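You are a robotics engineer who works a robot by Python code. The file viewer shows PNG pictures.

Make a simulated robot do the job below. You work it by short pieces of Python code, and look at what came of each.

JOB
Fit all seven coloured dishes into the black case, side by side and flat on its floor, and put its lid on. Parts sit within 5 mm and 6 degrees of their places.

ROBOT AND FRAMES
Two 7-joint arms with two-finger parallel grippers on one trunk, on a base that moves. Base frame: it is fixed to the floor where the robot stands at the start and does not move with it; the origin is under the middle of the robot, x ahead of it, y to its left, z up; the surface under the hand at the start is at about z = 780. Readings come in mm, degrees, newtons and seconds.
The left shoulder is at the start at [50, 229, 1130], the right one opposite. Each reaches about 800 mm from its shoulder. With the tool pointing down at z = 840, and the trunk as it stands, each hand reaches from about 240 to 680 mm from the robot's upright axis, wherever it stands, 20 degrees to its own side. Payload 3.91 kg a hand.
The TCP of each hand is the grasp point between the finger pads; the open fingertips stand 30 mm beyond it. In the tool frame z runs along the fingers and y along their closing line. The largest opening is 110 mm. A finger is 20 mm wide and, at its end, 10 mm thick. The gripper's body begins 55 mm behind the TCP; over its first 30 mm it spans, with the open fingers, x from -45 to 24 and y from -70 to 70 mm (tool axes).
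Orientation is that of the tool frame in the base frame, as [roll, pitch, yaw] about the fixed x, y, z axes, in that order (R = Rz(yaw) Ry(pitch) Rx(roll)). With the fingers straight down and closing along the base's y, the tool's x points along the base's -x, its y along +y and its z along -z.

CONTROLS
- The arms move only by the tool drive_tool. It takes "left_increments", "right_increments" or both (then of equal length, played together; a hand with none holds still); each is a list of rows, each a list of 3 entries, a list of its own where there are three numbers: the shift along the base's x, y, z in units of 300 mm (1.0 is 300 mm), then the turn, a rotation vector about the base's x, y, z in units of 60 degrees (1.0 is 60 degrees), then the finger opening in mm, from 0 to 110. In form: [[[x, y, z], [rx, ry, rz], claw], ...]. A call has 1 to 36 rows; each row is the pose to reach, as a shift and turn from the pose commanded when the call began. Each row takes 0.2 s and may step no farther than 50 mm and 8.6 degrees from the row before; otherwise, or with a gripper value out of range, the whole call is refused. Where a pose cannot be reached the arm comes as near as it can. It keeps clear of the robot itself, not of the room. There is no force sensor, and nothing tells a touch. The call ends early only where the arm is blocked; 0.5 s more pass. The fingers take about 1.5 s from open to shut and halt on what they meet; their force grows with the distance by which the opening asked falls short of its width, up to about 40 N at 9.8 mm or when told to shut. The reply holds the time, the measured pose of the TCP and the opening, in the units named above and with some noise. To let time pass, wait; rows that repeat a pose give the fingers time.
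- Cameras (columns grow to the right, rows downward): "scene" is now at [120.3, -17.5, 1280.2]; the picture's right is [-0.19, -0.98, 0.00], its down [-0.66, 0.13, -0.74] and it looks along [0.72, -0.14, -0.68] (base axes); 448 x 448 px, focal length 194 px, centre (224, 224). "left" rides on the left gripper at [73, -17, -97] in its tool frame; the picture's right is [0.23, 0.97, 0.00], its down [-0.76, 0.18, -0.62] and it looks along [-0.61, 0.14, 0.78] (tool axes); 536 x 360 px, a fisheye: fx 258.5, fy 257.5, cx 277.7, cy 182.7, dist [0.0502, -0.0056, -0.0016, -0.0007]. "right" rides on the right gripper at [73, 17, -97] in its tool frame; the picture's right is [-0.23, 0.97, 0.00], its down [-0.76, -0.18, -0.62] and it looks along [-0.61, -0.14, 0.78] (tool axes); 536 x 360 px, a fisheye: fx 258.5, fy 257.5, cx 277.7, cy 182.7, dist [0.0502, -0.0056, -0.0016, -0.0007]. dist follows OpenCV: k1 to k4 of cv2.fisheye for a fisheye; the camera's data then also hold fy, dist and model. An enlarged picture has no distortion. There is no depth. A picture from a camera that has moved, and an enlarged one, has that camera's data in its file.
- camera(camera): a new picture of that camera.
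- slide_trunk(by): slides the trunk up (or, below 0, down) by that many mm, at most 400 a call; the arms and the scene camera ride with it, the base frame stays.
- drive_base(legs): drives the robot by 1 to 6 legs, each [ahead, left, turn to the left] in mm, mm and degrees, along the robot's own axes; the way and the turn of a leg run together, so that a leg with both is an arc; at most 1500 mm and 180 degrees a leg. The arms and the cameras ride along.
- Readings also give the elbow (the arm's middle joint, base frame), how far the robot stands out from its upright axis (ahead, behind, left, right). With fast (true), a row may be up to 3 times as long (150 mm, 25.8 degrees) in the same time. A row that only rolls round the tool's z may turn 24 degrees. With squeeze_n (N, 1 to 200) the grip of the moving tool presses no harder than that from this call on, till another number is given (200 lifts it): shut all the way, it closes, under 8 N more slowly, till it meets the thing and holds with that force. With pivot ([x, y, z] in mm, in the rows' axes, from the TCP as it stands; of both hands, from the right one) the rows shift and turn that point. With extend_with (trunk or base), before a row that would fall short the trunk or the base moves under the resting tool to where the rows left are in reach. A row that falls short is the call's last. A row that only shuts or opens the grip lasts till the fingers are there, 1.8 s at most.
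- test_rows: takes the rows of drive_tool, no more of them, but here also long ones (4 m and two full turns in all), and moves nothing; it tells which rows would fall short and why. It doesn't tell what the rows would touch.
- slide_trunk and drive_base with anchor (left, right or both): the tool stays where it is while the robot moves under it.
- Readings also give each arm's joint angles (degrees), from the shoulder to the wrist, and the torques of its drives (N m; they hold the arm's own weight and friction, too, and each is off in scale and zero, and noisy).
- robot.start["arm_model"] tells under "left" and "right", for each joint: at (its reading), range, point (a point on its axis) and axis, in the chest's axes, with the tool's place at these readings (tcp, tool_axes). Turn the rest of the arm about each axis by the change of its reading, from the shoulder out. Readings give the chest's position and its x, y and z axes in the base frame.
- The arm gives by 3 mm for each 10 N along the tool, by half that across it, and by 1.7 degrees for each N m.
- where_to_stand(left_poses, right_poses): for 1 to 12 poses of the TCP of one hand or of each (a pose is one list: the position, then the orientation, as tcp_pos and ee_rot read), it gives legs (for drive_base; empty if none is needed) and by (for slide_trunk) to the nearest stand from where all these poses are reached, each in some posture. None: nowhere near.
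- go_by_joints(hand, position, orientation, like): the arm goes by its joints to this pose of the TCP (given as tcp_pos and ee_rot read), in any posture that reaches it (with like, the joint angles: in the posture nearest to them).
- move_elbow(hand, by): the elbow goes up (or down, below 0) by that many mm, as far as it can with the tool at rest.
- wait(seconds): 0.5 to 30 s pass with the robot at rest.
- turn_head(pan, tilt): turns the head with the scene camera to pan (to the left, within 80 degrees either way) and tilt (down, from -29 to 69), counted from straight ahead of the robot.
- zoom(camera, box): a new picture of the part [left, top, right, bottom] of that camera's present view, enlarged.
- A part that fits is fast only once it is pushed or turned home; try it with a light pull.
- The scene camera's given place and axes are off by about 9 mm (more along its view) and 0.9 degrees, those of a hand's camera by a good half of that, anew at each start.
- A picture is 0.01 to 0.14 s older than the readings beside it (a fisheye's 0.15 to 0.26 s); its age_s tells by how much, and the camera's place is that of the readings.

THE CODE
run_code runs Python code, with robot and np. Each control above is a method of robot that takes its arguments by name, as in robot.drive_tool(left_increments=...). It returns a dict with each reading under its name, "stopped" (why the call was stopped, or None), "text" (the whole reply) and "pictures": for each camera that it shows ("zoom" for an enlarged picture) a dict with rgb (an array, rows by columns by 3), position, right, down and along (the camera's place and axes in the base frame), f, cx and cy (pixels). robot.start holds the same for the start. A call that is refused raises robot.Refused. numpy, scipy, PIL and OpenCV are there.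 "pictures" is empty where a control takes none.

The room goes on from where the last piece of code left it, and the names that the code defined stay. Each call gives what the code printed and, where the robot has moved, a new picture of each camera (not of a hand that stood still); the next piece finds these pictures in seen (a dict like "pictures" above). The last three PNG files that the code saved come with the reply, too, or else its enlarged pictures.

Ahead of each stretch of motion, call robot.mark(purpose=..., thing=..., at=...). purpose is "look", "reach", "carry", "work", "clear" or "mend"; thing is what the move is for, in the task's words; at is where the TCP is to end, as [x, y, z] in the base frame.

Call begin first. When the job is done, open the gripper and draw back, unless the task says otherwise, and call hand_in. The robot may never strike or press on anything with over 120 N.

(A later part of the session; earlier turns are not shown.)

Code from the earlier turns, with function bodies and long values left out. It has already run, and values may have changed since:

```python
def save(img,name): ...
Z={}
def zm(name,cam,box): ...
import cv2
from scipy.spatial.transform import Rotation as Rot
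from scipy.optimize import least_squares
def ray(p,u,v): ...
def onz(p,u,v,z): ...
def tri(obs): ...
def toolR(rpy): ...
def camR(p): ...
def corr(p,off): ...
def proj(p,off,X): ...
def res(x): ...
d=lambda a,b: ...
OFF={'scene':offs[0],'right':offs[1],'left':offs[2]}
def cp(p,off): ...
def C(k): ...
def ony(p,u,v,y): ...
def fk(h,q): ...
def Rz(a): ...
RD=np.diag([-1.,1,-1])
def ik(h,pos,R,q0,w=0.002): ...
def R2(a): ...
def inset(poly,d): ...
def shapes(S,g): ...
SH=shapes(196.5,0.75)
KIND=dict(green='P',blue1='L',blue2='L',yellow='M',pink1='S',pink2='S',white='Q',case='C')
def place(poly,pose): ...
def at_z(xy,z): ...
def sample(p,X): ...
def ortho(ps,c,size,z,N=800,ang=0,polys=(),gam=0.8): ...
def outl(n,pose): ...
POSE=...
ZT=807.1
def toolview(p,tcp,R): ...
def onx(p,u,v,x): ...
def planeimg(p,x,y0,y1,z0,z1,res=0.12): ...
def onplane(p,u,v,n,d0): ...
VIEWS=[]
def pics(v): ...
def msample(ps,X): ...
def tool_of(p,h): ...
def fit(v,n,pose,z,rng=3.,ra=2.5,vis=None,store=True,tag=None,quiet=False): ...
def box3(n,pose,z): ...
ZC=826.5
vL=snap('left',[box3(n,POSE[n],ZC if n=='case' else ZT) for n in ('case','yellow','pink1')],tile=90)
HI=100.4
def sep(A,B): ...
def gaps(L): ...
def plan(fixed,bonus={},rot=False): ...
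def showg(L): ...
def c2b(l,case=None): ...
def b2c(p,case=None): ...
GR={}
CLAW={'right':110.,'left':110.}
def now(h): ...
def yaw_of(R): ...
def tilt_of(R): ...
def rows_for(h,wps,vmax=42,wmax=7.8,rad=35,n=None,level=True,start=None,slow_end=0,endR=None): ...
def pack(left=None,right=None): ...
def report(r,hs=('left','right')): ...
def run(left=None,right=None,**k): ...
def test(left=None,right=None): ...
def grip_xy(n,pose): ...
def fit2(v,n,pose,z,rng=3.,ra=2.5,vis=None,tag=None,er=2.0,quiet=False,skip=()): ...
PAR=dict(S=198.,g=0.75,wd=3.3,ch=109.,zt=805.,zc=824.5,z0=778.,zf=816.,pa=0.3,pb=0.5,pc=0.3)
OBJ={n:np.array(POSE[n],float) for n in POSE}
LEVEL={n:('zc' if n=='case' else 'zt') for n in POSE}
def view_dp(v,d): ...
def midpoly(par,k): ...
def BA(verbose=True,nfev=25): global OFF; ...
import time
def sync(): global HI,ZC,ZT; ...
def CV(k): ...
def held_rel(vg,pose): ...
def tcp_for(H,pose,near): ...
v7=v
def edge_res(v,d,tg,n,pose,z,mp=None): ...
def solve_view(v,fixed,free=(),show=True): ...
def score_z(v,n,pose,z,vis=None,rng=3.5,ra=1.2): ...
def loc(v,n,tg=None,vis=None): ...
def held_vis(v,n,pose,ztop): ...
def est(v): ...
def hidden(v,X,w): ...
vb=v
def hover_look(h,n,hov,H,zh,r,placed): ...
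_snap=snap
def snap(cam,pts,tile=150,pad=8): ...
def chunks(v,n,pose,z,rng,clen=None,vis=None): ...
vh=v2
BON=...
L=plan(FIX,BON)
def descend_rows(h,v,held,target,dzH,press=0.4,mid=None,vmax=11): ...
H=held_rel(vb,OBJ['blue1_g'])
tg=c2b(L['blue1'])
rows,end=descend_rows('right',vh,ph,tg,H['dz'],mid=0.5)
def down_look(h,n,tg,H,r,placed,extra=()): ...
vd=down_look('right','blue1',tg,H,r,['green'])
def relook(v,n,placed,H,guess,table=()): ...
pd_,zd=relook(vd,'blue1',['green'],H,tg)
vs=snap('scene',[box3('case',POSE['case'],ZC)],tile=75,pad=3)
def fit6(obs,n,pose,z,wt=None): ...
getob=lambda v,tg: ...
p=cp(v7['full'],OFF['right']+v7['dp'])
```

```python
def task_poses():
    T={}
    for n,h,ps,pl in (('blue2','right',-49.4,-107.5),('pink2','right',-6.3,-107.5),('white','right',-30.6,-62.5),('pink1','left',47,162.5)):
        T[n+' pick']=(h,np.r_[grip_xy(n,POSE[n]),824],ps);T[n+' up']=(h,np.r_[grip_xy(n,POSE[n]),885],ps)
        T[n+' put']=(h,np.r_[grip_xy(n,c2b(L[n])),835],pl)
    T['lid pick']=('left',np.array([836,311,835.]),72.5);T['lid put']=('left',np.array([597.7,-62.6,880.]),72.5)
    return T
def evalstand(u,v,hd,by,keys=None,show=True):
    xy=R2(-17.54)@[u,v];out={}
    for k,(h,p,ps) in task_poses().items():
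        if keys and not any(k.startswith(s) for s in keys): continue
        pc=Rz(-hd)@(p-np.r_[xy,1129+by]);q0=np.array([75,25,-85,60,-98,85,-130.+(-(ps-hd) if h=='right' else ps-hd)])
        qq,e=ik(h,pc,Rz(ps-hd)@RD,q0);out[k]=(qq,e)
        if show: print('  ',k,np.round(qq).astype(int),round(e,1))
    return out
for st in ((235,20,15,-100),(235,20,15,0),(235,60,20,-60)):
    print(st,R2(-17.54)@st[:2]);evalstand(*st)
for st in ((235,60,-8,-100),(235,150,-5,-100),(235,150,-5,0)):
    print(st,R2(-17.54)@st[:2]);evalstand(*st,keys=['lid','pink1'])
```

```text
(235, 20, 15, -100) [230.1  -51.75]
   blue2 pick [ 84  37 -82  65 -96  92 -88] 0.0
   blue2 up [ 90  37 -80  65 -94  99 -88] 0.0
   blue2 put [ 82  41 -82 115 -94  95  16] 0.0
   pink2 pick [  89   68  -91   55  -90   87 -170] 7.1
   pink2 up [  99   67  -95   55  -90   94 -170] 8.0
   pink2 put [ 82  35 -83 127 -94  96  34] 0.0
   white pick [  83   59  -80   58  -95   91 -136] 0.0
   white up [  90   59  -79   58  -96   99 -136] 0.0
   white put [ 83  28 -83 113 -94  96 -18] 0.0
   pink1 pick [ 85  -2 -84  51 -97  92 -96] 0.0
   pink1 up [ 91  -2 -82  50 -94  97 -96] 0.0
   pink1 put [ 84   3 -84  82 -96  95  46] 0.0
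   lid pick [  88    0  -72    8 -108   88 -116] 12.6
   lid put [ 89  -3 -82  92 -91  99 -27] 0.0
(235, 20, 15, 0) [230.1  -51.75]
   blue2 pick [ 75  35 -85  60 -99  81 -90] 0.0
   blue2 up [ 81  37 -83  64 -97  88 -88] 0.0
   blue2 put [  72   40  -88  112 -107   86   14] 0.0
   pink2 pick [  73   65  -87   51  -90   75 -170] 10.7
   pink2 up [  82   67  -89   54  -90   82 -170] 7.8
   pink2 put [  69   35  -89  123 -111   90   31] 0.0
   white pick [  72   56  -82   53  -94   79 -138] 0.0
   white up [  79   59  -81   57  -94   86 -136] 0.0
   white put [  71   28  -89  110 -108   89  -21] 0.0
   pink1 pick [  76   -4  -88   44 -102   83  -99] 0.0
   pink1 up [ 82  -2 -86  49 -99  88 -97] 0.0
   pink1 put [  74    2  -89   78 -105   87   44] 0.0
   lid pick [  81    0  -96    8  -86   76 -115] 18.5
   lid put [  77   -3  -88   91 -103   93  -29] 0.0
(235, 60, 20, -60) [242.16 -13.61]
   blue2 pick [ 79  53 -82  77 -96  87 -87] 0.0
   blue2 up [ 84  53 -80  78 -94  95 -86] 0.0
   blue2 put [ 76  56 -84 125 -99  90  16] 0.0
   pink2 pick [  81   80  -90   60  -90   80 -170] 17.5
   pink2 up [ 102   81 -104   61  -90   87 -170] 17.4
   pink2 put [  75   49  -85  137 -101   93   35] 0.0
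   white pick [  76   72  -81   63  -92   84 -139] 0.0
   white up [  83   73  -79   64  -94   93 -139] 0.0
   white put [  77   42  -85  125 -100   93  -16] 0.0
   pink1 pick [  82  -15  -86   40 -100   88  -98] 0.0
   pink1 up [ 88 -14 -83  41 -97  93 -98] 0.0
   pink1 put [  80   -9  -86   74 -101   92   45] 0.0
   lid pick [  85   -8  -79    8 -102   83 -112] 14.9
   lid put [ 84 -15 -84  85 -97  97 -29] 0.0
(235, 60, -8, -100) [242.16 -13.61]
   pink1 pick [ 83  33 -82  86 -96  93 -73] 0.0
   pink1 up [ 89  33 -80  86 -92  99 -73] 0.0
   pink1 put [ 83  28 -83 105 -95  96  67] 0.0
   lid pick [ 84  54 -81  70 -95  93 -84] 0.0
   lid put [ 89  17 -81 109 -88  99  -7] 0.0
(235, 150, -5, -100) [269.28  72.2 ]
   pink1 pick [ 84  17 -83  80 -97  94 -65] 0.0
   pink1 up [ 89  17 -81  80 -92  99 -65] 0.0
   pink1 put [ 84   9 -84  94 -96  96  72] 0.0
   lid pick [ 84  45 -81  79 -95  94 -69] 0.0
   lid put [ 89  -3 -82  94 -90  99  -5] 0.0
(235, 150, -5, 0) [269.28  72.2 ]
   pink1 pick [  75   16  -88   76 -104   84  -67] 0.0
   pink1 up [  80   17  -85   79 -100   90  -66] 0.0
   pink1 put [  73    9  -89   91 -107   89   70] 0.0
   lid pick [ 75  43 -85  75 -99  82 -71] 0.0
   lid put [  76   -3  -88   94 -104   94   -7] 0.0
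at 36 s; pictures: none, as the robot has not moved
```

```python
def release_rows(w1,dz=(0.6,1.2,3)):
    return [[[0,0,z/300],[0,0,0],float(w1)] for z in dz]
def shift_rows(rows,d): return [[list(np.array(r[0])+np.array(d)/300),r[1],r[2]] for r in rows]
def grasp_rows(rows,wg): return rows+[[list(np.array(rows[-1][0])+[0,0,e/300]),rows[-1][1],float(wg)] for e in (-0.1,-0.2,-0.3)]
OBJ['blue1_in']=pd_.copy(); vd['obs']=[o for o in vd['obs'] if o[0]!='blue1_in']
t,R=est(vd);y0=yaw_of(R);CLAW['right']=48.
rr=release_rows(48)+shift_rows(rows_for('right',[[*t[:2],900,y0,48],[558,-228,1000,-64.4,48]],level=False,start=(t+[0,0,1],R),rad=30,vmax=30),[0,0,3])
DZ=16.
tl,Rl=est(vL);g=grip_xy('yellow',POSE['yellow']);psi=POSE['yellow'][2]-90
lr=grasp_rows(rows_for('left',[[*g,900,psi,16],[*g,ZT+DZ,psi,16]],level=False,start=(tl,Rl),rad=45,vmax=28,slow_end=2),GR['M'][1]+2+6)
print(len(rr),len(lr))
robot.mark(purpose='reach',thing='yellow dish',at=[*map(float,g),ZT+DZ])
r=run(right=rr,left=lr)
def grasp_look(h,n,r,extra=()):
    v=snap(h,[box3(n,POSE[n],ZT)]+[box3(m,OBJ[m],PAR[LEVEL[m]]) for m in extra],tile=120); v['w']=r[h+'_gripper_width']
    OBJ[n+'_g']=POSE[n].copy();LEVEL[n+'_g']='zt'
    loc(v,n,n+'_g'); v['d']=np.zeros(6);solve_view(v,[],[n+'_g'])
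    fit2(v,n,OBJ[n+'_g'],ZT,rng=0.6,ra=.5,er=1.0,tag=n+'_g',quiet=True)
    for m in extra: fit2(v,m,OBJ[m],PAR[LEVEL[m]],er=3)
    solve_view(v,list(extra),[n+'_g'])
    save(ortho(pics(v),OBJ[n+'_g'],220 if KIND[n]=='L' else 160,ZT,700,OBJ[n+'_g'][2],outl(n,OBJ[n+'_g'])),'o1.png')
    H=held_rel(v,OBJ[n+'_g']);print(H,'was',POSE[n]); return v,H
vy,H=grasp_look('left','yellow',r)
def scene_look(placed,skips={}):
    vs=snap('scene',[box3('case',POSE['case'],ZC)],tile=75,pad=3); loc(vs,'case')
    o=pics(vs)[0]['position']
    def vis(X):
        t=(ZC-o[2])/(X[:,2]-o[2]);Y=(o[:2]+(X[:,:2]-o[:2])*t[:,None]-POSE['case'][:2])@R2(POSE['case'][2]); return np.abs(Y).max(1)<HI-1.5
    for m in placed: print('   ',m,b2c(fit2(vs,m,OBJ[m+'_in'],PAR['zf'],rng=1.5,ra=1,er=1.0,vis=vis,tag=m+'_in')),'known',b2c(OBJ[m+'_in']))
    save(ortho(pics(vs),POSE['case'],250,PAR['zf'],800,POSE['case'][2],sum([outl(m,OBJ[m+'_in']) for m in placed],[])),'o2.png'); return vs
vs=scene_look(['green','blue1'])
```

```text
13 17
t 44.2 stopped None
left tcp [573.53 156.33 822.69] yaw 27.06 tilt [-0.07  0.15] | read [572.7, 156.7, 822.3] [-179.9, 0.1, -153.0] w 32.7 q [79.0, 23.4, -93.2, 63.1, -95.5, 78.7, -112.5] tq [11.05, 0.04, 6.95, 0.91, 0.01, -0.19, -0.14]
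right tcp [ 556.32 -228.71 1001.95] yaw -64.27 tilt [-0.04  0.03] | read [556.3, -229.0, 1000.5] [179.9, 0.1, 115.8] w 48.0 q [91.4, 36.2, -81.0, 74.5, -91.6, 99.7, -77.4] tq [14.05, 0.1, 5.86, 0.01, 0.0, -0.04, 0.05]
view 17 d [ 2.18  2.1   0.56 -0.08 -0.42  0.97] tcp [573.64 159.28 823.56] yaw 26.04 tilt [0.19 0.27]
   yellow_g [575.45 153.19 116.77] {0: (10, 0.0), 1: (6, 0.01), 2: (6, -0.03)}
view 17 d [ 0.03  0.6  -0.74 -0.03 -0.03 -0.02] tcp [573.52 156.35 823.64] yaw 27.06 tilt [-0.07  0.1 ]
   yellow_g [575.52 150.3  117.95] {0: (10, 0.0), 1: (6, -0.0), 2: (6, -0.02)}
view 17 d [ 0.    0.57 -0.75 -0.04 -0.03 -0.02] tcp [573.51 156.32 823.64] yaw 27.06 tilt [-0.07  0.1 ]
   yellow_g [575.51 150.26 117.95] {0: (10, 0.0), 1: (6, -0.0), 2: (6, -0.03)}
{'xy': array([-0.98, -6.3 ]), 'a': np.float64(90.89029535333603), 'dz': np.float64(15.816377194184724)} was [575.45 153.19 116.77]
view 18 d [ 0.08 -0.26  0.25 -0.02  0.    0.04] tcp [ 110.5   -21.66 1287.08] yaw 0.00 tilt [0. 0.]
   case [597.72 -62.59 -17.54] {0: (13, -0.03), 1: (12, 0.11), 2: (14, -0.06), 3: (14, 0.11)}
18 scene green [519.35 -63.94 -17.75] edges {0: (3, 0.01, 0.02), 1: (5, -0.06, 0.06), 2: (3, 0.03, 0.02)}
    green [-74.31 -24.91  -0.2 ] known [-74.6 -25.   -0.2]
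18 scene blue1 [ 578.19 -127.16   72.48] edges {0: (8, -0.0, 0.02), 2: (8, -0.05, 0.09)}
    blue1 [  0.85 -67.45  90.02] known [  0.78 -67.57  89.84]
at 44 s; pictures: scene, right, left, o1.png, o2.png
```

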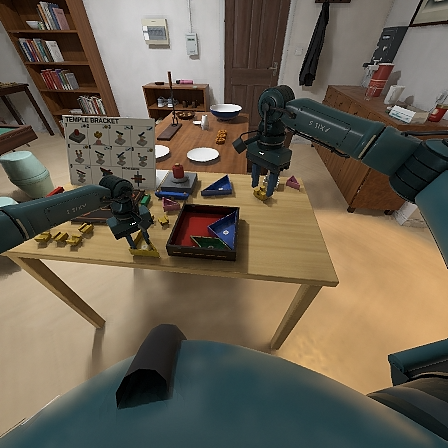

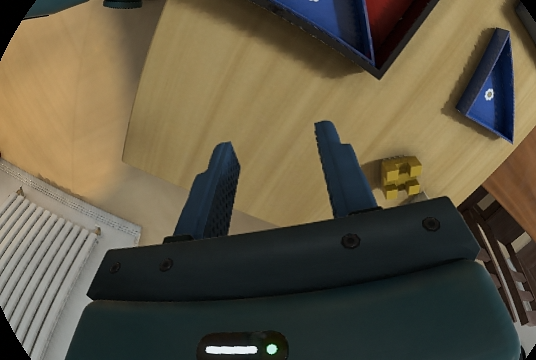

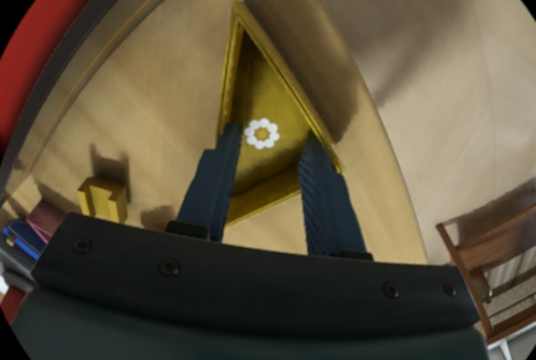

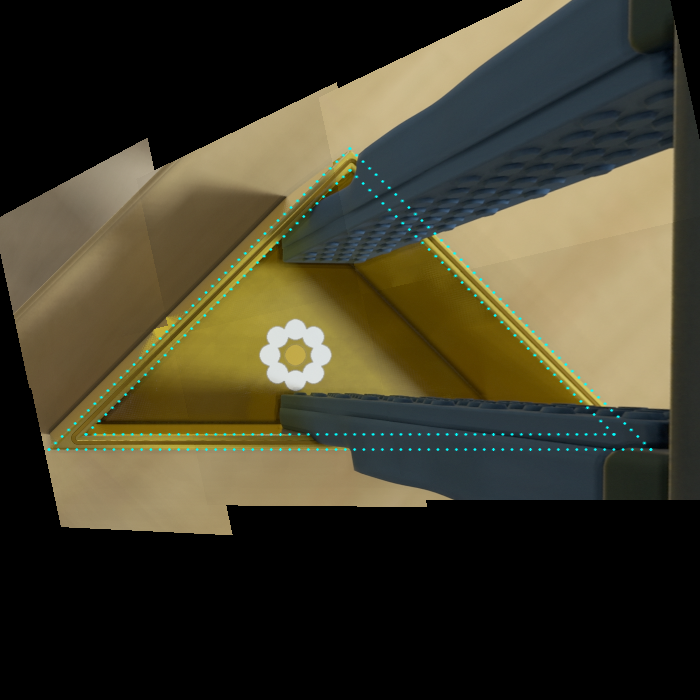

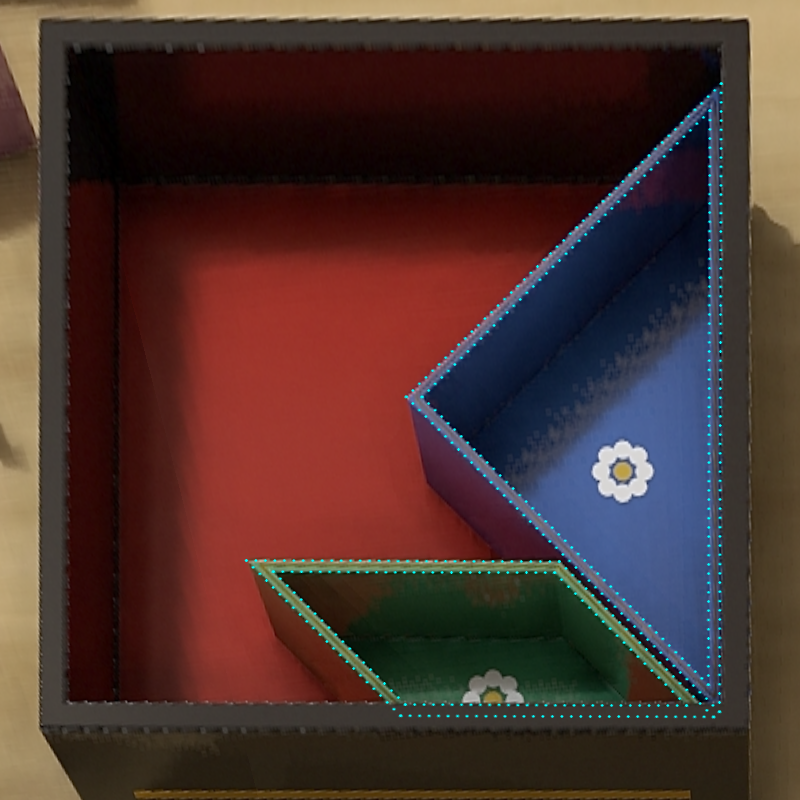

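```python
def carry_rows(h,n,vg,H,hov,near,w,via=(),up=6,vmax=32):
    xy,y=tcp_for(H,c2b(hov),near); t,R=est(vg); y0=yaw_of(R); y0+=360*np.round((near-y0)/360) if abs(near-y0)>200 else 0
    zh=ZC+27+H['dz']+7; CLAW[h]=w
    wps=[[*t[:2],zh+up,y0,w]]+[[a,b,c,y0+(y-y0)*f,w] for a,b,c,f in via]+[[*xy,zh,y,w]]
    return rows_for(h,wps,level=False,start=(t,R),rad=[22]+[60]*len(via),vmax=vmax,wmax=7.5,slow_end=1),xy,zh
def hover_look(h,n,hov,H,zh,r,placed,table=()):
    v=snap(h,[box3('case',POSE['case'],ZC),box3(n,c2b(hov),zh-H['dz'])]+[box3(m,POSE[m],ZT) for m in table],tile=120); v['w']=r[h+'_gripper_width']
    t,R=est(v); guess=np.r_[t[:2]+R2(yaw_of(R))@H['xy'],c2b(hov)[2]]
    ph,zz=relook(v,n,placed,H,guess,table); return v,ph
OBJ['blue1_in']=c2b([0.82,-67.55,89.95])
hov=L['yellow'].copy()
rows,xy,zh=carry_rows('left','yellow',vy,H,hov,27,41.,up=6,vmax=24)
robot.mark(purpose='carry',thing='yellow dish',at=[*map(float,xy),835.])
r=run(left=rows)
vh,ph=hover_look('left','yellow',hov,H,zh,r,['green','blue1'])
```

```text
t 46.6 stopped None
left tcp [550.42  27.85 875.48] yaw 26.56 tilt [0.   0.22] | read [551.5, 28.2, 877.2] [-179.8, 0.0, -153.4] w 34.1 q [84.1, 8.6, -93.2, 61.6, -93.1, 83.7, -100.2] tq [11.3, -0.53, 7.37, 1.02, 0.01, -0.22, -0.13]
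view 19 d [-0.55  1.78  1.26 -0.08 -0.2  -0.07] tcp [552.48  28.99 875.46] yaw 26.45 tilt [-0.14  0.03]
   case [597.72 -62.59 -17.54] {1: (2, 0.02), 2: (17, 0.01), 3: (17, -0.01)}
view 19 d [-0.43  2.22  1.29 -0.02 -0.21  0.01] tcp [552.69  29.31 875.71] yaw 26.38 tilt [-0.15  0.11]
   case [597.72 -62.59 -17.54] {1: (2, 0.09), 2: (17, -0.04), 3: (17, 0.06)}
   green_in [519.05 -63.94 -17.75] {0: (5, 0.11), 1: (10, 0.1), 3: (4, -0.03)}
   blue1_in [ 578.14 -127.25   72.41] {0: (13, 0.14), 1: (19, 0.02), 2: (15, -0.07)}
HELD yellow case frame [-67.1   68.66 135.11] rim z 860.22 (by grip 859.89) {0: (9, -0.01, 0.02), 1: (4, 0.0, 0.07), 2: (4, -0.03, 0.21)}
at 48 s; pictures: scene, left, o1.png
```

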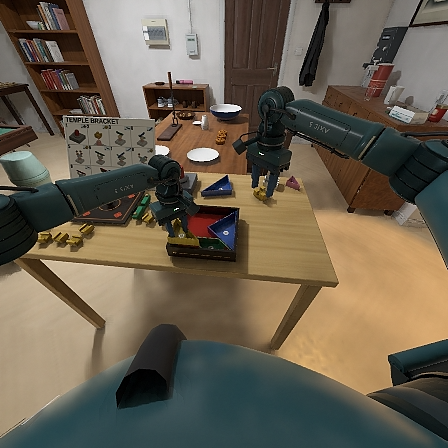

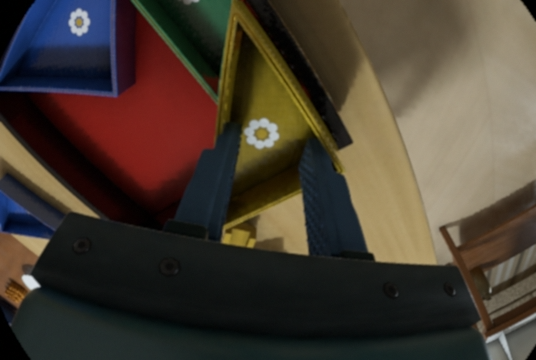

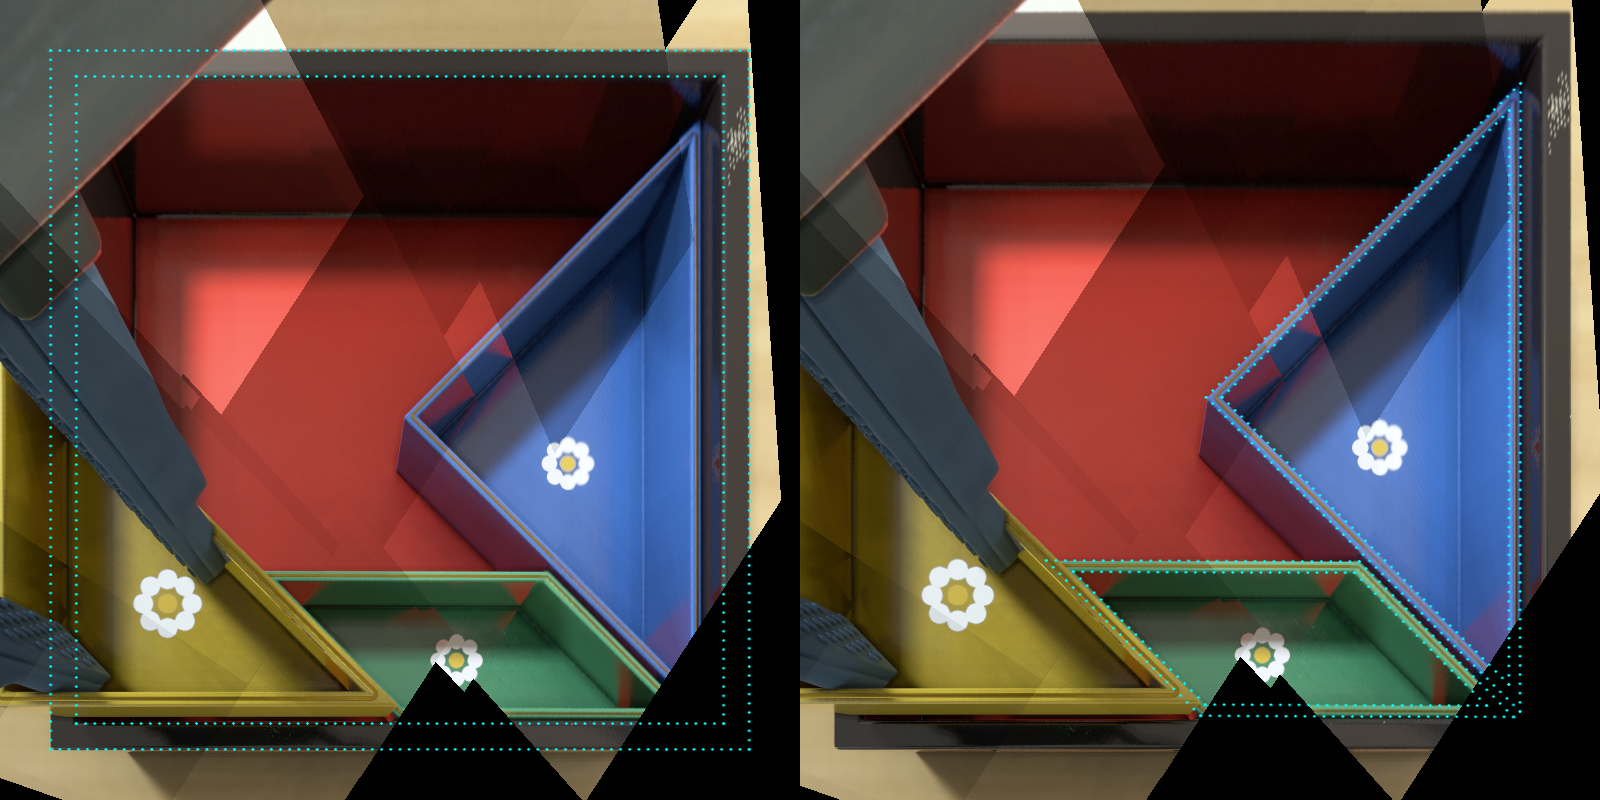

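```python
def tilt_check(vh,n,ph,H,skip=()):
    z=est(vh)[0][2]-H['dz']
    vs=snap('scene',[box3('case',POSE['case'],ZC),box3(n,ph,z)],tile=75,pad=3)
    loc(vs,'case')
    p2=fit2(vs,n,ph,z,tag='x',rng=1.5,ra=.6,er=1.5,skip=skip); ob=getob(vs,'x'); vs['obs']=[]
    x=fit6([(vh,vh['held'][2]),(vs,ob)],n,ph,z)
    save(np.hstack([ortho(pics(vs),ph,220 if KIND[n]=='L' else 150,z,700,ph[2],outl(n,ph)),ortho(pics(vh),ph,220 if KIND[n]=='L' else 150,z,700,ph[2],outl(n,ph))]),'o2.png'); return x
x=tilt_check(vh,'yellow',ph,H)
FIX={m:b2c(OBJ[m+'_in']) for m in ('green','blue1')}
L=plan(FIX,BON);showg(L);print(L)
```

```text
view 20 d [-0.13 -0.11  0.95 -0.02  0.04  0.02] tcp [ 111.05  -21.53 1288.69] yaw 0.00 tilt [0. 0.]
   case [597.72 -62.59 -17.54] {0: (8, 0.8), 1: (10, 0.04), 2: (14, 0.12), 3: (13, -0.04)}
20 scene yellow [554.94  22.8  117.37] edges {0: (5, 0.03, 0.07), 1: (8, 0.08, 0.14), 2: (5, 0.03, 0.11)}
yellow case [-67.11  68.47 135.02] z 860.52 tilt about u,v [0.02 0.06] sd [0.05 0.07 0.06 0.09 0.29 0.21] corner z [860.56 860.52 860.47] cost 15.6
{'green-near': 2.1, 'green-right': 3.1, 'green-blue1': 2.4, 'green-yellow': 2.4, 'green-white': 2.8, 'green-pink2': 1.7, 'blue1-far': 2.2, 'blue1-near': 3.8, 'blue1-right': 1.0, 'blue1-blue2': 1.4, 'blue1-white': 2.4, 'blue1-pink2': 2.0, 'blue2-far': 1.1, 'blue2-left': 4.0, 'blue2-right': 2.0, 'blue2-pink1': 2.2, 'blue2-white': 2.4, 'blue2-pink2': 2.1, 'yellow-near': 1.6, 'yellow-left': 1.6, 'yellow-pink1': 3.9, 'yellow-white': 2.5, 'yellow-pink2': 4.0, 'pink1-far': 2.1, 'pink1-left': 1.9, 'pink1-white': 1.9, 'white-left': 2.2, 'white-pink2': 1.8}
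{'green': array([-74.6, -25. ,  -0.2]), 'blue1': array([  0.82, -67.55,  89.95]), 'blue2': array([ 67.53,  -0.99, 180.  ]), 'yellow': array([-67.,  67., 135.]), 'pink1': array([ 50.98,  83.42, 270.  ]), 'white': array([ 0.62, 50.04, 45.  ]), 'pink2': array([-32.62,  -0.36,   0.  ])}
at 50 s; pictures: o2.png
```

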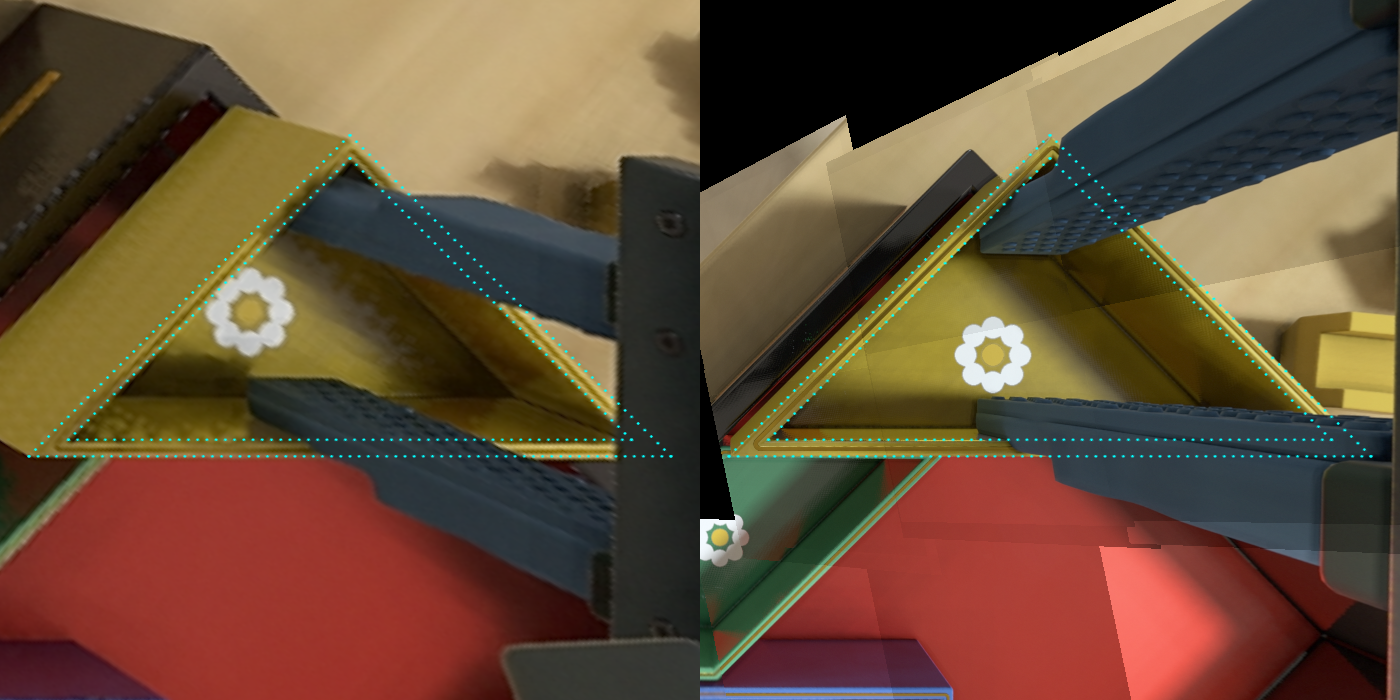

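```python
def descend_rows(h,v,held,target,dzH,press=0.4,drop=None):
    t,R=est(v);y=yaw_of(R); da=target[2]-held[2]; da-=90*np.round(da/90)
    xy=target[:2]+R2(da)@(t[:2]-held[:2]); z=PAR['zf']+dzH-press; D=t[2]-z
    ds=[1.0,3.0]+[3+(D-3)*f for f in (.13,.33,.55,.75,.89,.97,1)]
    return [[[(xy[0]-t[0])/300,(xy[1]-t[1])/300,-d/300],[0,0,da/60],float(CLAW[h])] for d in ds],np.r_[xy,z]
def down_look(h,n,tg,H,r,placed):
    v=snap(h,[box3('case',POSE['case'],ZC),box3(n,tg,PAR['zf'])],tile=120); v['w']=r[h+'_gripper_width']
    t,R=est(v); Rc=camR(v['full']); v['d']=np.r_[Rc.T@(end-t),0,0,0]; v['dp']=view_dp(v,v['d'])
    pd_,zd=relook(v,n,placed,H,tg); print('aim',b2c(tg),end); OBJ[n+'_in']=pd_.copy();LEVEL[n+'_in']='zf'; return v
tg=c2b(L['yellow']); held=(ph+x[:3])/2
rows,end=descend_rows('left',vh,held,tg,15.5)
robot.mark(purpose='carry',thing='yellow dish',at=[*map(float,end)])
r=run(left=rows)
vd=down_look('left','yellow',tg,H,r,['green','blue1'])
```

```text
t 51.8 stopped None
left tcp [551.21  27.53 835.17] yaw 26.38 tilt [-0.14  0.02] | read [552.5, 26.9, 835.8] [-179.9, -0.1, -153.6] w 34.1 q [80.4, 7.4, -94.8, 58.8, -95.0, 79.9, -101.3] tq [11.19, -1.43, 7.12, 0.72, 0.08, -0.17, -0.19]
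view 21 d [-0.36  1.45  1.17 -0.02  0.04  0.06] tcp [552.88  28.42 835.15] yaw 26.35 tilt [-0.08  0.05]
   case [597.72 -62.59 -17.54] {0: (5, -0.01), 1: (13, 0.01), 3: (7, 0.0)}
view 21 d [-0.18  1.54  1.13  0.28 -0.01  0.04] tcp [552.8   28.6  835.23] yaw 26.33 tilt [-0.31  0.25]
   case [597.72 -62.59 -17.54] {0: (5, -0.02), 1: (13, 0.15), 3: (7, 0.09)}
   green_in [519.05 -63.94 -17.75] {0: (3, 0.13), 1: (10, 0.2), 2: (6, -0.01), 3: (4, -0.01)}
   blue1_in [ 578.14 -127.25   72.41] {0: (11, 0.14), 2: (12, -0.1)}
HELD yellow case frame [-66.38  67.82 134.85] rim z 819.06 (by grip 819.41) {0: (8, -0.01, 0.04), 1: (6, -0.01, 0.06), 2: (6, 0.01, 0.11)}
aim [-67.  67. 135.] [552.33  27.79 834.44]
at 52 s; pictures: scene, left, o1.png
```

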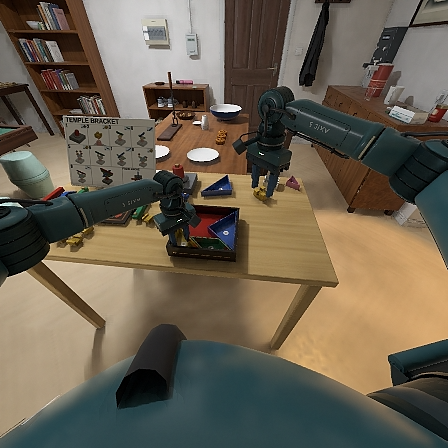

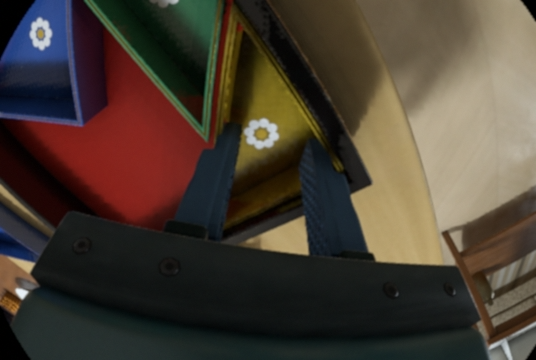

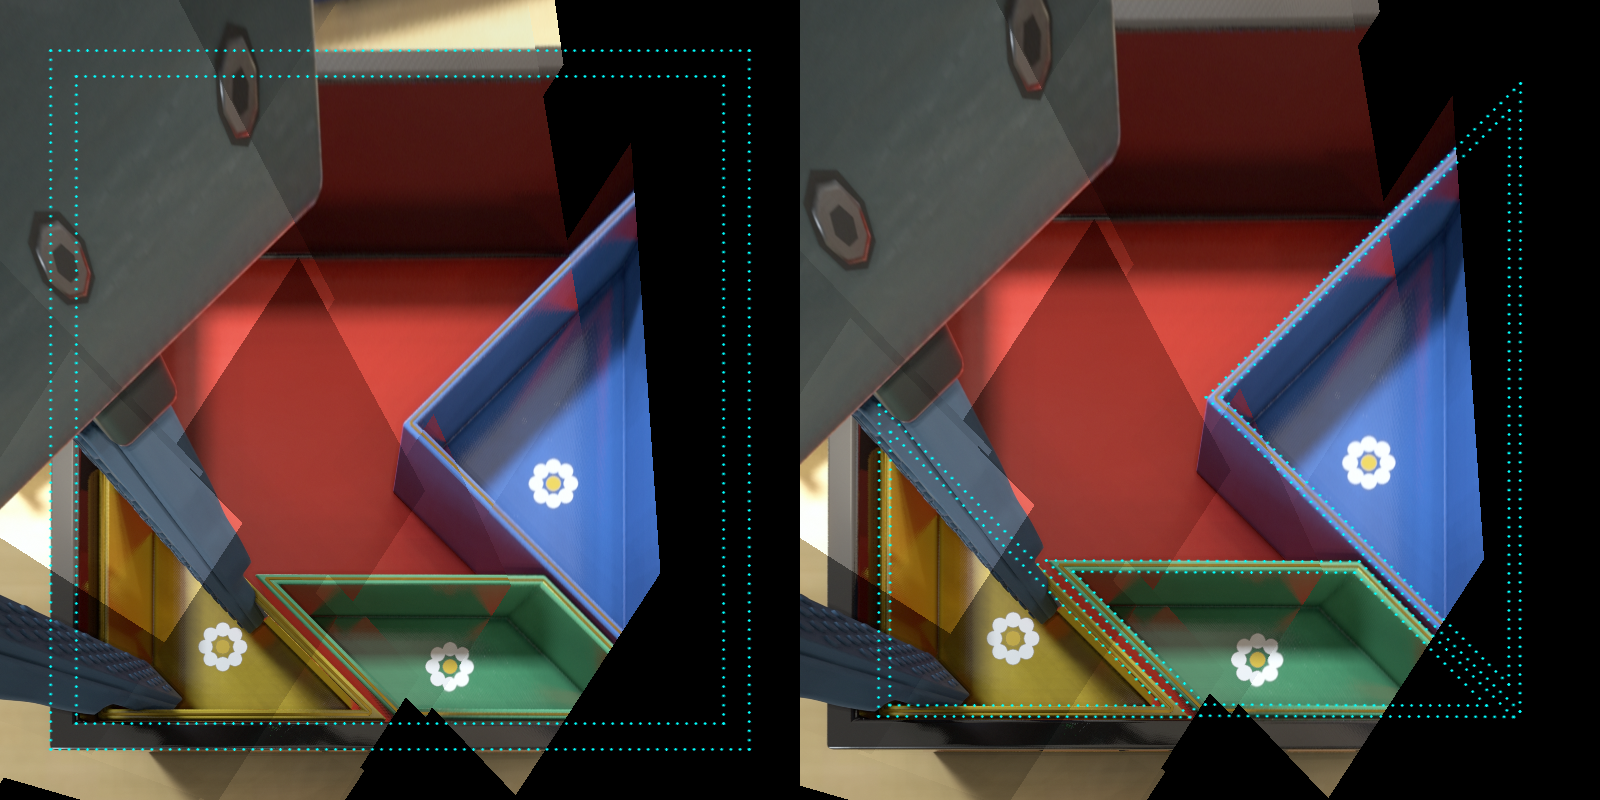

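```python
t,R=est(vd);y0=yaw_of(R);CLAW['left']=18.
lr=release_rows(18)+shift_rows(rows_for('left',[[*t[:2],900,y0,18],[430,260,1000,50,2]],level=False,start=(t+[0,0,2.5],R),rad=30,vmax=36),[0,0,3])
robot.mark(purpose='clear',thing='yellow dish',at=[430.,260.,1000.])
r=run(left=lr)
robot.mark(purpose='reach',thing='far blue dish',at=[800.,-204.,900.])
r=robot.slide_trunk(by=-100); print(r['stopped'],r['left_tcp_pos'],r['right_tcp_pos'],r['chest position'])
r=robot.drive_base(legs=[[186,-153.6,15]]); print(r['text']); report(r)
vs=scene_look(['green','blue1','yellow'])
```

```text
t 56.2 stopped None
left tcp [ 427.11  255.76 1000.54] yaw 49.86 tilt [-0.12  0.03] | read [427.7, 257.3, 999.9] [-179.8, -0.1, -130.1] w 0.1 q [95.1, 57.9, -85.6, 109.8, -84.4, 97.1, -77.7] tq [7.8, -1.45, 7.54, -0.41, 0.03, -0.07, -0.15]
None [428.6, 256.6, 899.5] [556.5, -229.7, 901.0] [0.3, -0.1, 1030.4]
clock: 64.5
left_tcp_pos: [538.9, 234.1, 899.6]
left_ee_rot: [-179.9, 0.0, -116.4]
left_gripper_width: 0.1
left_joint angles: [96.7, 57.9, -87.2, 109.6, -83.7, 96.7, -77.9]
left_joint torques: [7.63, -1.21, 7.88, -0.08, 0.03, -0.18, -0.15]
left_elbow: [292.9, 404.3, 1052.4]
right_tcp_pos: [779.5, -207.9, 900.5]
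right_ee_rot: [179.9, 0.1, 129.4]
right_gripper_width: 48.0
right_joint angles: [91.9, 36.3, -81.9, 74.6, -91.0, 99.3, -77.4]
right_joint torques: [14.0, -0.06, 5.82, -0.02, 0.0, -0.03, 0.06]
right_elbow: [578.9, -430.8, 1041.8]
trunk travel left (down, up): [-250.0, 253.0]
robot x, y, heading: [184.4, -118.0, 13.8]
stands out: [617.0, 295.0, 544.0, 463.0]
chest position: [184.8, -117.8, 1030.2]
chest axes: [[0.9714, 0.2376, 0.0], [-0.2376, 0.9714, 0.0], [0.0, 0.0, 1.0]]
head pan, tilt: [-10.9, 42.5]
stopped in leg 1: the robot was blocked (the scanner: something stands in the base's way); the commanded pose is now the measured one
t 64.5 stopped stopped in leg 1: the robot was blocked (the scanner: something stands in the base's way); the commanded pose is now the measured one
left tcp [538.49 233.48 900.17] yaw 63.56 tilt [-0.09  0.05] | read [538.9, 234.1, 899.6] [-179.9, 0.0, -116.4] w 0.1 q [96.7, 57.9, -87.2, 109.6, -83.7, 96.7, -77.9] tq [7.63, -1.21, 7.88, -0.08, 0.03, -0.18, -0.15]
right tcp [ 779.28 -208.21  901.74] yaw -50.63 tilt [-0.11 -0.01] | read [779.5, -207.9, 900.5] [179.9, 0.1, 129.4] w 48.0 q [91.9, 36.3, -81.9, 74.6, -91.0, 99.3, -77.4] tq [14.0, -0.06, 5.82, -0.02, 0.0, -0.03, 0.06]
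view 22 d [ 0.05 -0.17  0.74  0.02  0.04  0.02] tcp [ 296.57 -112.72 1186.68] yaw 0.00 tilt [0. 0.]
   case [597.72 -62.59 -17.54] {0: (13, 0.06), 1: (13, 0.04), 2: (14, 0.04), 3: (14, 0.02)}
22 scene green [519.05 -63.84 -17.75] edges {0: (3, -0.02, 0.01), 1: (5, -0.04, 0.03), 2: (3, 0.03, 0.02)}
    green [-74.63 -24.91  -0.2 ] known [-74.6 -25.   -0.2]
22 scene blue1 [ 577.94 -126.95   72.47] edges {0: (8, -0.03, 0.02), 2: (8, -0.0, 0.04)}
    blue1 [  0.54 -67.32  90.01] known [  0.82 -67.55  89.95]
22 scene yellow [555.77  21.98 117.36] edges {1: (8, 0.0, 0.02), 2: (5, -0.01, 0.14)}
    yellow [-65.49  68.   134.91] known [-66.38  67.82 134.85]
at 64 s; pictures: scene, right, left, o2.png
```

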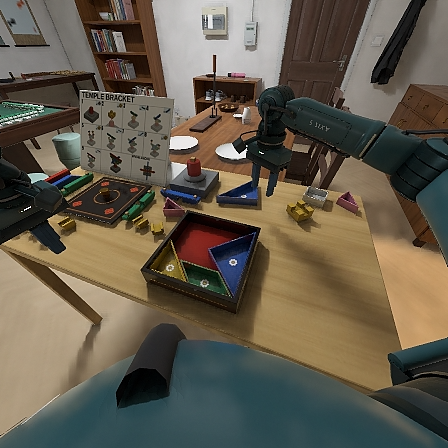

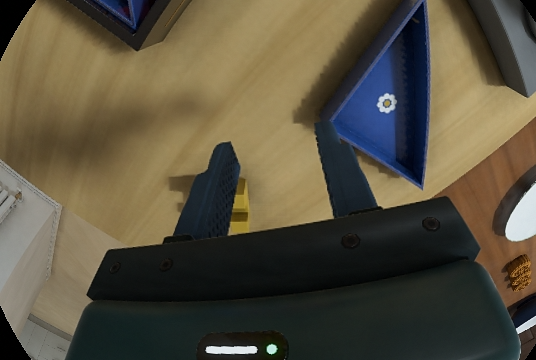

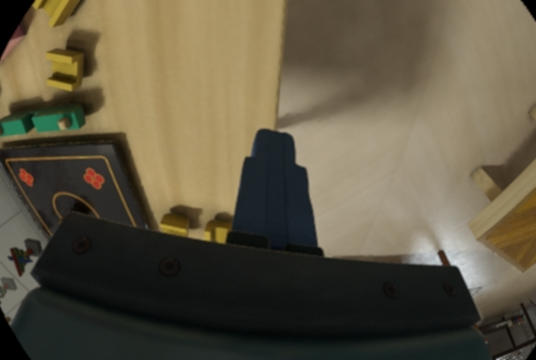

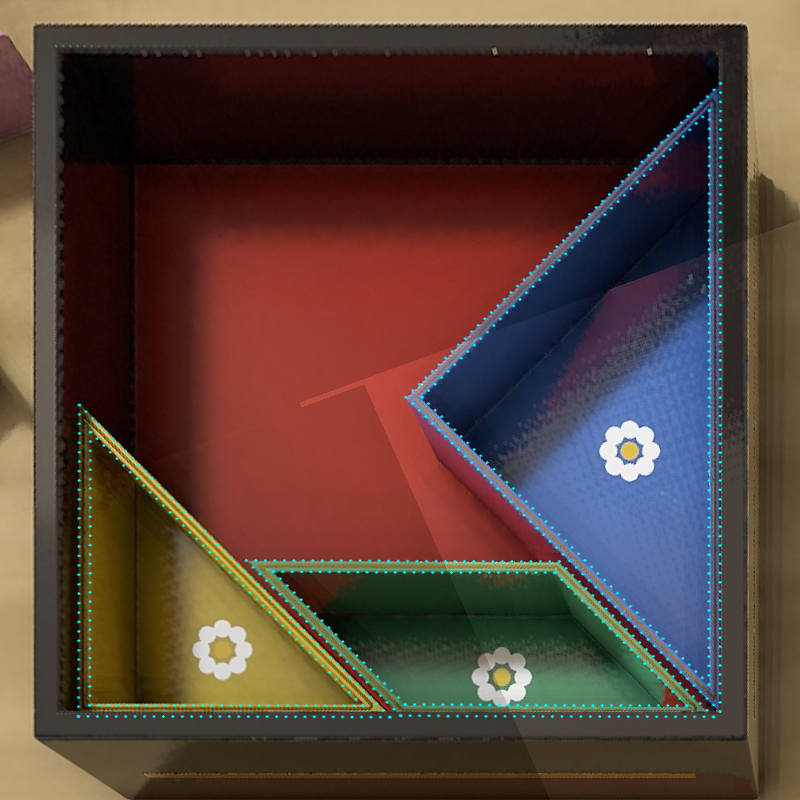

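```python
v22=vs
ex=_snap('scene',[box3(n,POSE[n],ZT) for n in ('blue2','white','pink2','pink1')],tile=75,pad=3);VIEWS.pop()
v22['tiles']=sorted(v22['tiles']+ex['tiles'],key=lambda t:t['f'])
for n in ('blue2','white','pink2','pink1'): fit2(v22,n,POSE[n],ZT,er=1.2)
vr=snap('right',[box3('blue2',POSE['blue2'],ZT),box3('case',POSE['case'],ZC)],tile=110);vr['w']=48
loc(vr,'blue2');fit2(vr,'case',POSE['case'],ZC,er=1.5);fit2(vr,'blue1',OBJ['blue1_in'],PAR['zf'],er=1.2,tag='blue1_in',skip=(1,))
for i in (5,11,17): VIEWS[i]['skip']=True
for i in (4,8,10,12,16): VIEWS[i]['skip']=(i!=4)
t_=time.time();BA(verbose=False,nfev=12);print(time.time()-t_);sync()
for vv in VIEWS:
    if vv['obs'] and not vv.get('skip'): print(vv['id'],vv['cam'],vv['d'])
for m in ('green','blue1','yellow'): print(m,b2c(OBJ[m+'_in']))
print(POSE)
FIX={m:b2c(OBJ[m+'_in']) for m in ('green','blue1','yellow')}
L=plan(FIX,BON);showg(L);print(L)
uv=R2(17.54)@[184.4,-118];print(uv);evalstand(uv[0],uv[1],13.8,-99,keys=['blue2','pink2','white'])
save(np.hstack([ortho(pics(v22),POSE[n],220 if KIND[n]=='L' else 130,ZT,400,0,outl(n,POSE[n])) for n in ('pink1','blue2','white','pink2')]),'o1.png')
```

```text
22 scene blue2 [ 873.71 -164.34  220.65] edges {0: (8, -0.06, 0.14), 1: (12, -0.28, 0.11), 2: (8, -0.06, 0.09)}
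22 scene white [ 868.52 -412.2   -30.27] edges {0: (3, 0.05, 0.03), 1: (3, 0.06, 0.04), 2: (2, -0.01, 0.09), 3: (3, 0.2, 0.35)}
22 scene pink2 [ 846.1  -513.08   83.72] edges {0: (3, 0.17, 0.03), 1: (5, 0.09, 0.04), 2: (3, 0.14, 0.04)}
22 scene pink1 [778.69  69.75 137.03] edges {0: (3, -0.13, 0.1), 1: (5, -0.06, 0.02), 2: (3, -0.08, 0.01)}
view 23 d [ 1.65 -0.75  0.07  0.05  0.01  0.08] tcp [ 780.52 -206.99  901.22] yaw -50.68 tilt [-0.04 -0.04]
   blue2 [ 873.61 -164.24  220.71] {0: (13, 0.01), 1: (22, 0.0), 2: (14, 0.0)}
23 right case [598.32 -62.59 -17.66] edges {2: (15, 0.03, 0.05), 3: (6, 0.07, 0.01)}
23 right blue1 [ 577.94 -127.55   72.53] edges {2: (11, -0.02, 0.04)}
cost 85.03917422278386 1309 {'scene': array([  6.97,   1.49, -10.58,  -0.69,   0.69,   0.18]), 'right': array([ 2.28,  1.8 , -4.97,  0.31, -0.46,  0.16]), 'left': array([ 2.75, -1.02,  6.98, -0.18,  0.07,  0.21])}
{'S': (199.5, 0.53), 'g': (0.89, 0.07), 'ch': (109.03, 0.18), 'zt': (808.05, 0.71), 'zc': (826.95, 0.67), 'z0': (781.11, 0.99), 'zf': (819.73, 0.68), 'pa': (0.41, 0.11), 'pb': (0.68, 0.13), 'pc': (0.12, 0.4)}
23.99816083908081
0 right [-0.86 -0.9   0.7   0.09 -0.02  0.12]
1 left [ 1.71 -0.97 -0.63 -0.04  0.02 -0.06]
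2 scene [-0.16  0.01 -0.18 -0.01  0.01 -0.02]
3 right [-0.39  0.53 -1.82 -0.05  0.19 -0.14]
4 scene [-0.04 -0.09  0.06 -0.    0.01 -0.  ]
7 right [-0.38  0.31  2.04 -0.1  -0.09 -0.34]
14 right [-0.41  0.76  0.83  0.02  0.07  0.15]
15 right [ 0.45  0.59 -0.05  0.01 -0.12  0.  ]
18 scene [ 0.11 -0.11 -0.02 -0.02 -0.    0.03]
19 left [-0.56  1.15  0.64 -0.09 -0.17 -0.01]
21 left [-0.28  0.6   0.21  0.15  0.1   0.03]
22 scene [ 0.13  0.2   0.11  0.02 -0.01 -0.01]
23 right [ 0.41 -1.1  -0.07  0.07 -0.04  0.06]
green [-74.51 -25.04  -0.2 ]
blue1 [  0.29 -67.38  90.05]
yellow [-65.52  67.65 134.96]
{'green': array([ 443.68, -366.13,   50.16]), 'blue1': array([ 599.27, -341.64,   16.9 ]), 'yellow': array([574.41, 152.34, 116.79]), 'pink1': array([777.16,  69.07, 137.11]), 'blue2': array([ 871.86, -164.44,  220.71]), 'pink2': array([ 844.32, -511.86,   83.82]), 'white': array([ 866.63, -411.48,  -30.41]), 'case': array([596.79, -63.12, -17.52])}
{'green-near': 2.1, 'green-right': 3.2, 'green-blue1': 2.1, 'green-yellow': 2.1, 'green-white': 3.1, 'green-pink2': 1.7, 'blue1-far': 2.9, 'blue1-near': 3.5, 'blue1-right': 1.1, 'blue1-blue2': 1.6, 'blue1-white': 2.7, 'blue1-pink2': 1.9, 'yellow-near': 3.0, 'yellow-left': 0.9, 'yellow-pink1': 3.5, 'yellow-white': 2.4, 'yellow-pink2': 3.3, 'blue2-far': 1.2, 'blue2-left': 4.4, 'blue2-right': 1.9, 'blue2-pink1': 2.4, 'blue2-white': 2.3, 'blue2-pink2': 2.5, 'pink1-far': 2.0, 'pink1-left': 1.9, 'pink1-white': 1.8, 'white-left': 2.5, 'white-pink2': 1.8}
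{'green': array([-74.51, -25.04,  -0.2 ]), 'blue1': array([  0.29, -67.38,  90.05]), 'yellow': array([-65.52,  67.65, 134.96]), 'blue2': array([ 67.33,  -1.25, 180.  ]), 'pink1': array([ 51.03,  83.31, 270.  ]), 'white': array([ 1.05, 49.81, 45.  ]), 'pink2': array([-32.57,  -0.04,   0.  ])}
[211.39 -56.94]
   blue2 pick [ 87  14 -83  32 -97  90 -99] 0.0
   blue2 up [  92   14  -83   31  -96   96 -100] 0.0
   blue2 put [ 84  26 -83  96 -95  95  10] 0.0
   pink2 pick [  88   52  -90   42  -90   88 -170] 1.7
   pink2 up [  96   52  -92   42  -90   94 -170] 2.4
   pink2 put [ 83  22 -83 108 -95  96  27] 0.0
   white pick [  85   42  -82   41  -96   91 -137] 0.0
   white up [  92   41  -82   40  -96   97 -137] 0.0
   white put [ 84  15 -83  92 -96  95 -27] 0.0
at 64 s; pictures: o1.png
```

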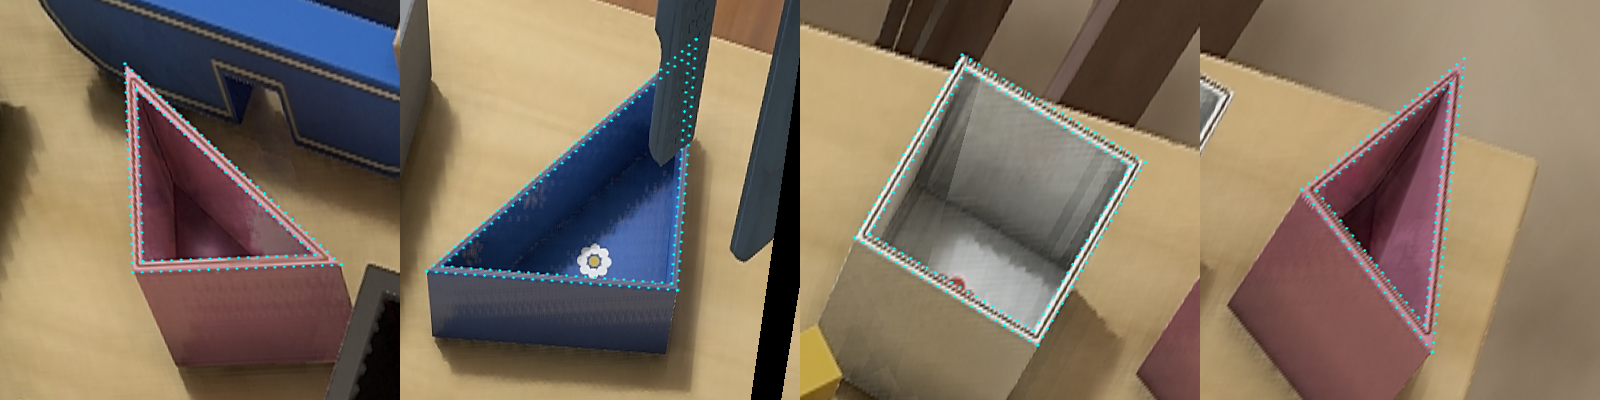

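```python
t,R=est(vr);g=grip_xy('blue2',POSE['blue2']);psi=POSE['blue2'][2]-270
rows=grasp_rows(rows_for('right',[[*g,880,psi,46],[*g,ZT+15.3,psi,46]],level=False,start=(t,R),rad=28,vmax=28,slow_end=2),70)
robot.mark(purpose='reach',thing='far blue dish',at=[*map(float,g),ZT+15.3])
r=run(right=rows)
vg,H=grasp_look('right','blue2',r)
```

```text
t 71.6 stopped None
right tcp [ 862.12 -173.    823.21] yaw -49.28 tilt [0.07 0.01] | read [863.0, -171.2, 822.1] [179.8, -0.1, 130.7] w 63.2 q [86.9, 14.6, -84.8, 32.6, -95.3, 89.7, -99.1] tq [16.45, -0.14, 3.62, 0.7, 0.07, -0.16, 0.05]
view 24 d [ 1.59 -0.13 -0.07 -0.01 -0.04  0.11] tcp [ 863.46 -172.13  823.19] yaw -49.39 tilt [ 0.09 -0.03]
   blue2_g [ 871.86 -164.44  220.71] {0: (5, -0.01), 1: (7, -0.01), 2: (10, -0.0)}
view 24 d [ 0.02 -0.03  0.04 -0.01  0.01  0.01] tcp [ 862.13 -172.99  823.16] yaw -49.28 tilt [ 0.07 -0.01]
   blue2_g [ 870.54 -165.27  220.86] {0: (5, -0.01), 1: (7, -0.0), 2: (10, 0.0)}
view 24 d [ 0.   -0.03  0.04 -0.02  0.01  0.01] tcp [ 862.12 -173.    823.16] yaw -49.28 tilt [ 0.07 -0.01]
   blue2_g [ 870.52 -165.29  220.86] {0: (5, -0.01), 1: (7, 0.0), 2: (10, 0.0)}
{'xy': array([-0.36, 11.4 ]), 'a': np.float64(270.1436874656837), 'dz': np.float64(15.110639653454427)} was [ 871.86 -164.44  220.71]
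at 72 s; pictures: scene, right, o1.png
```

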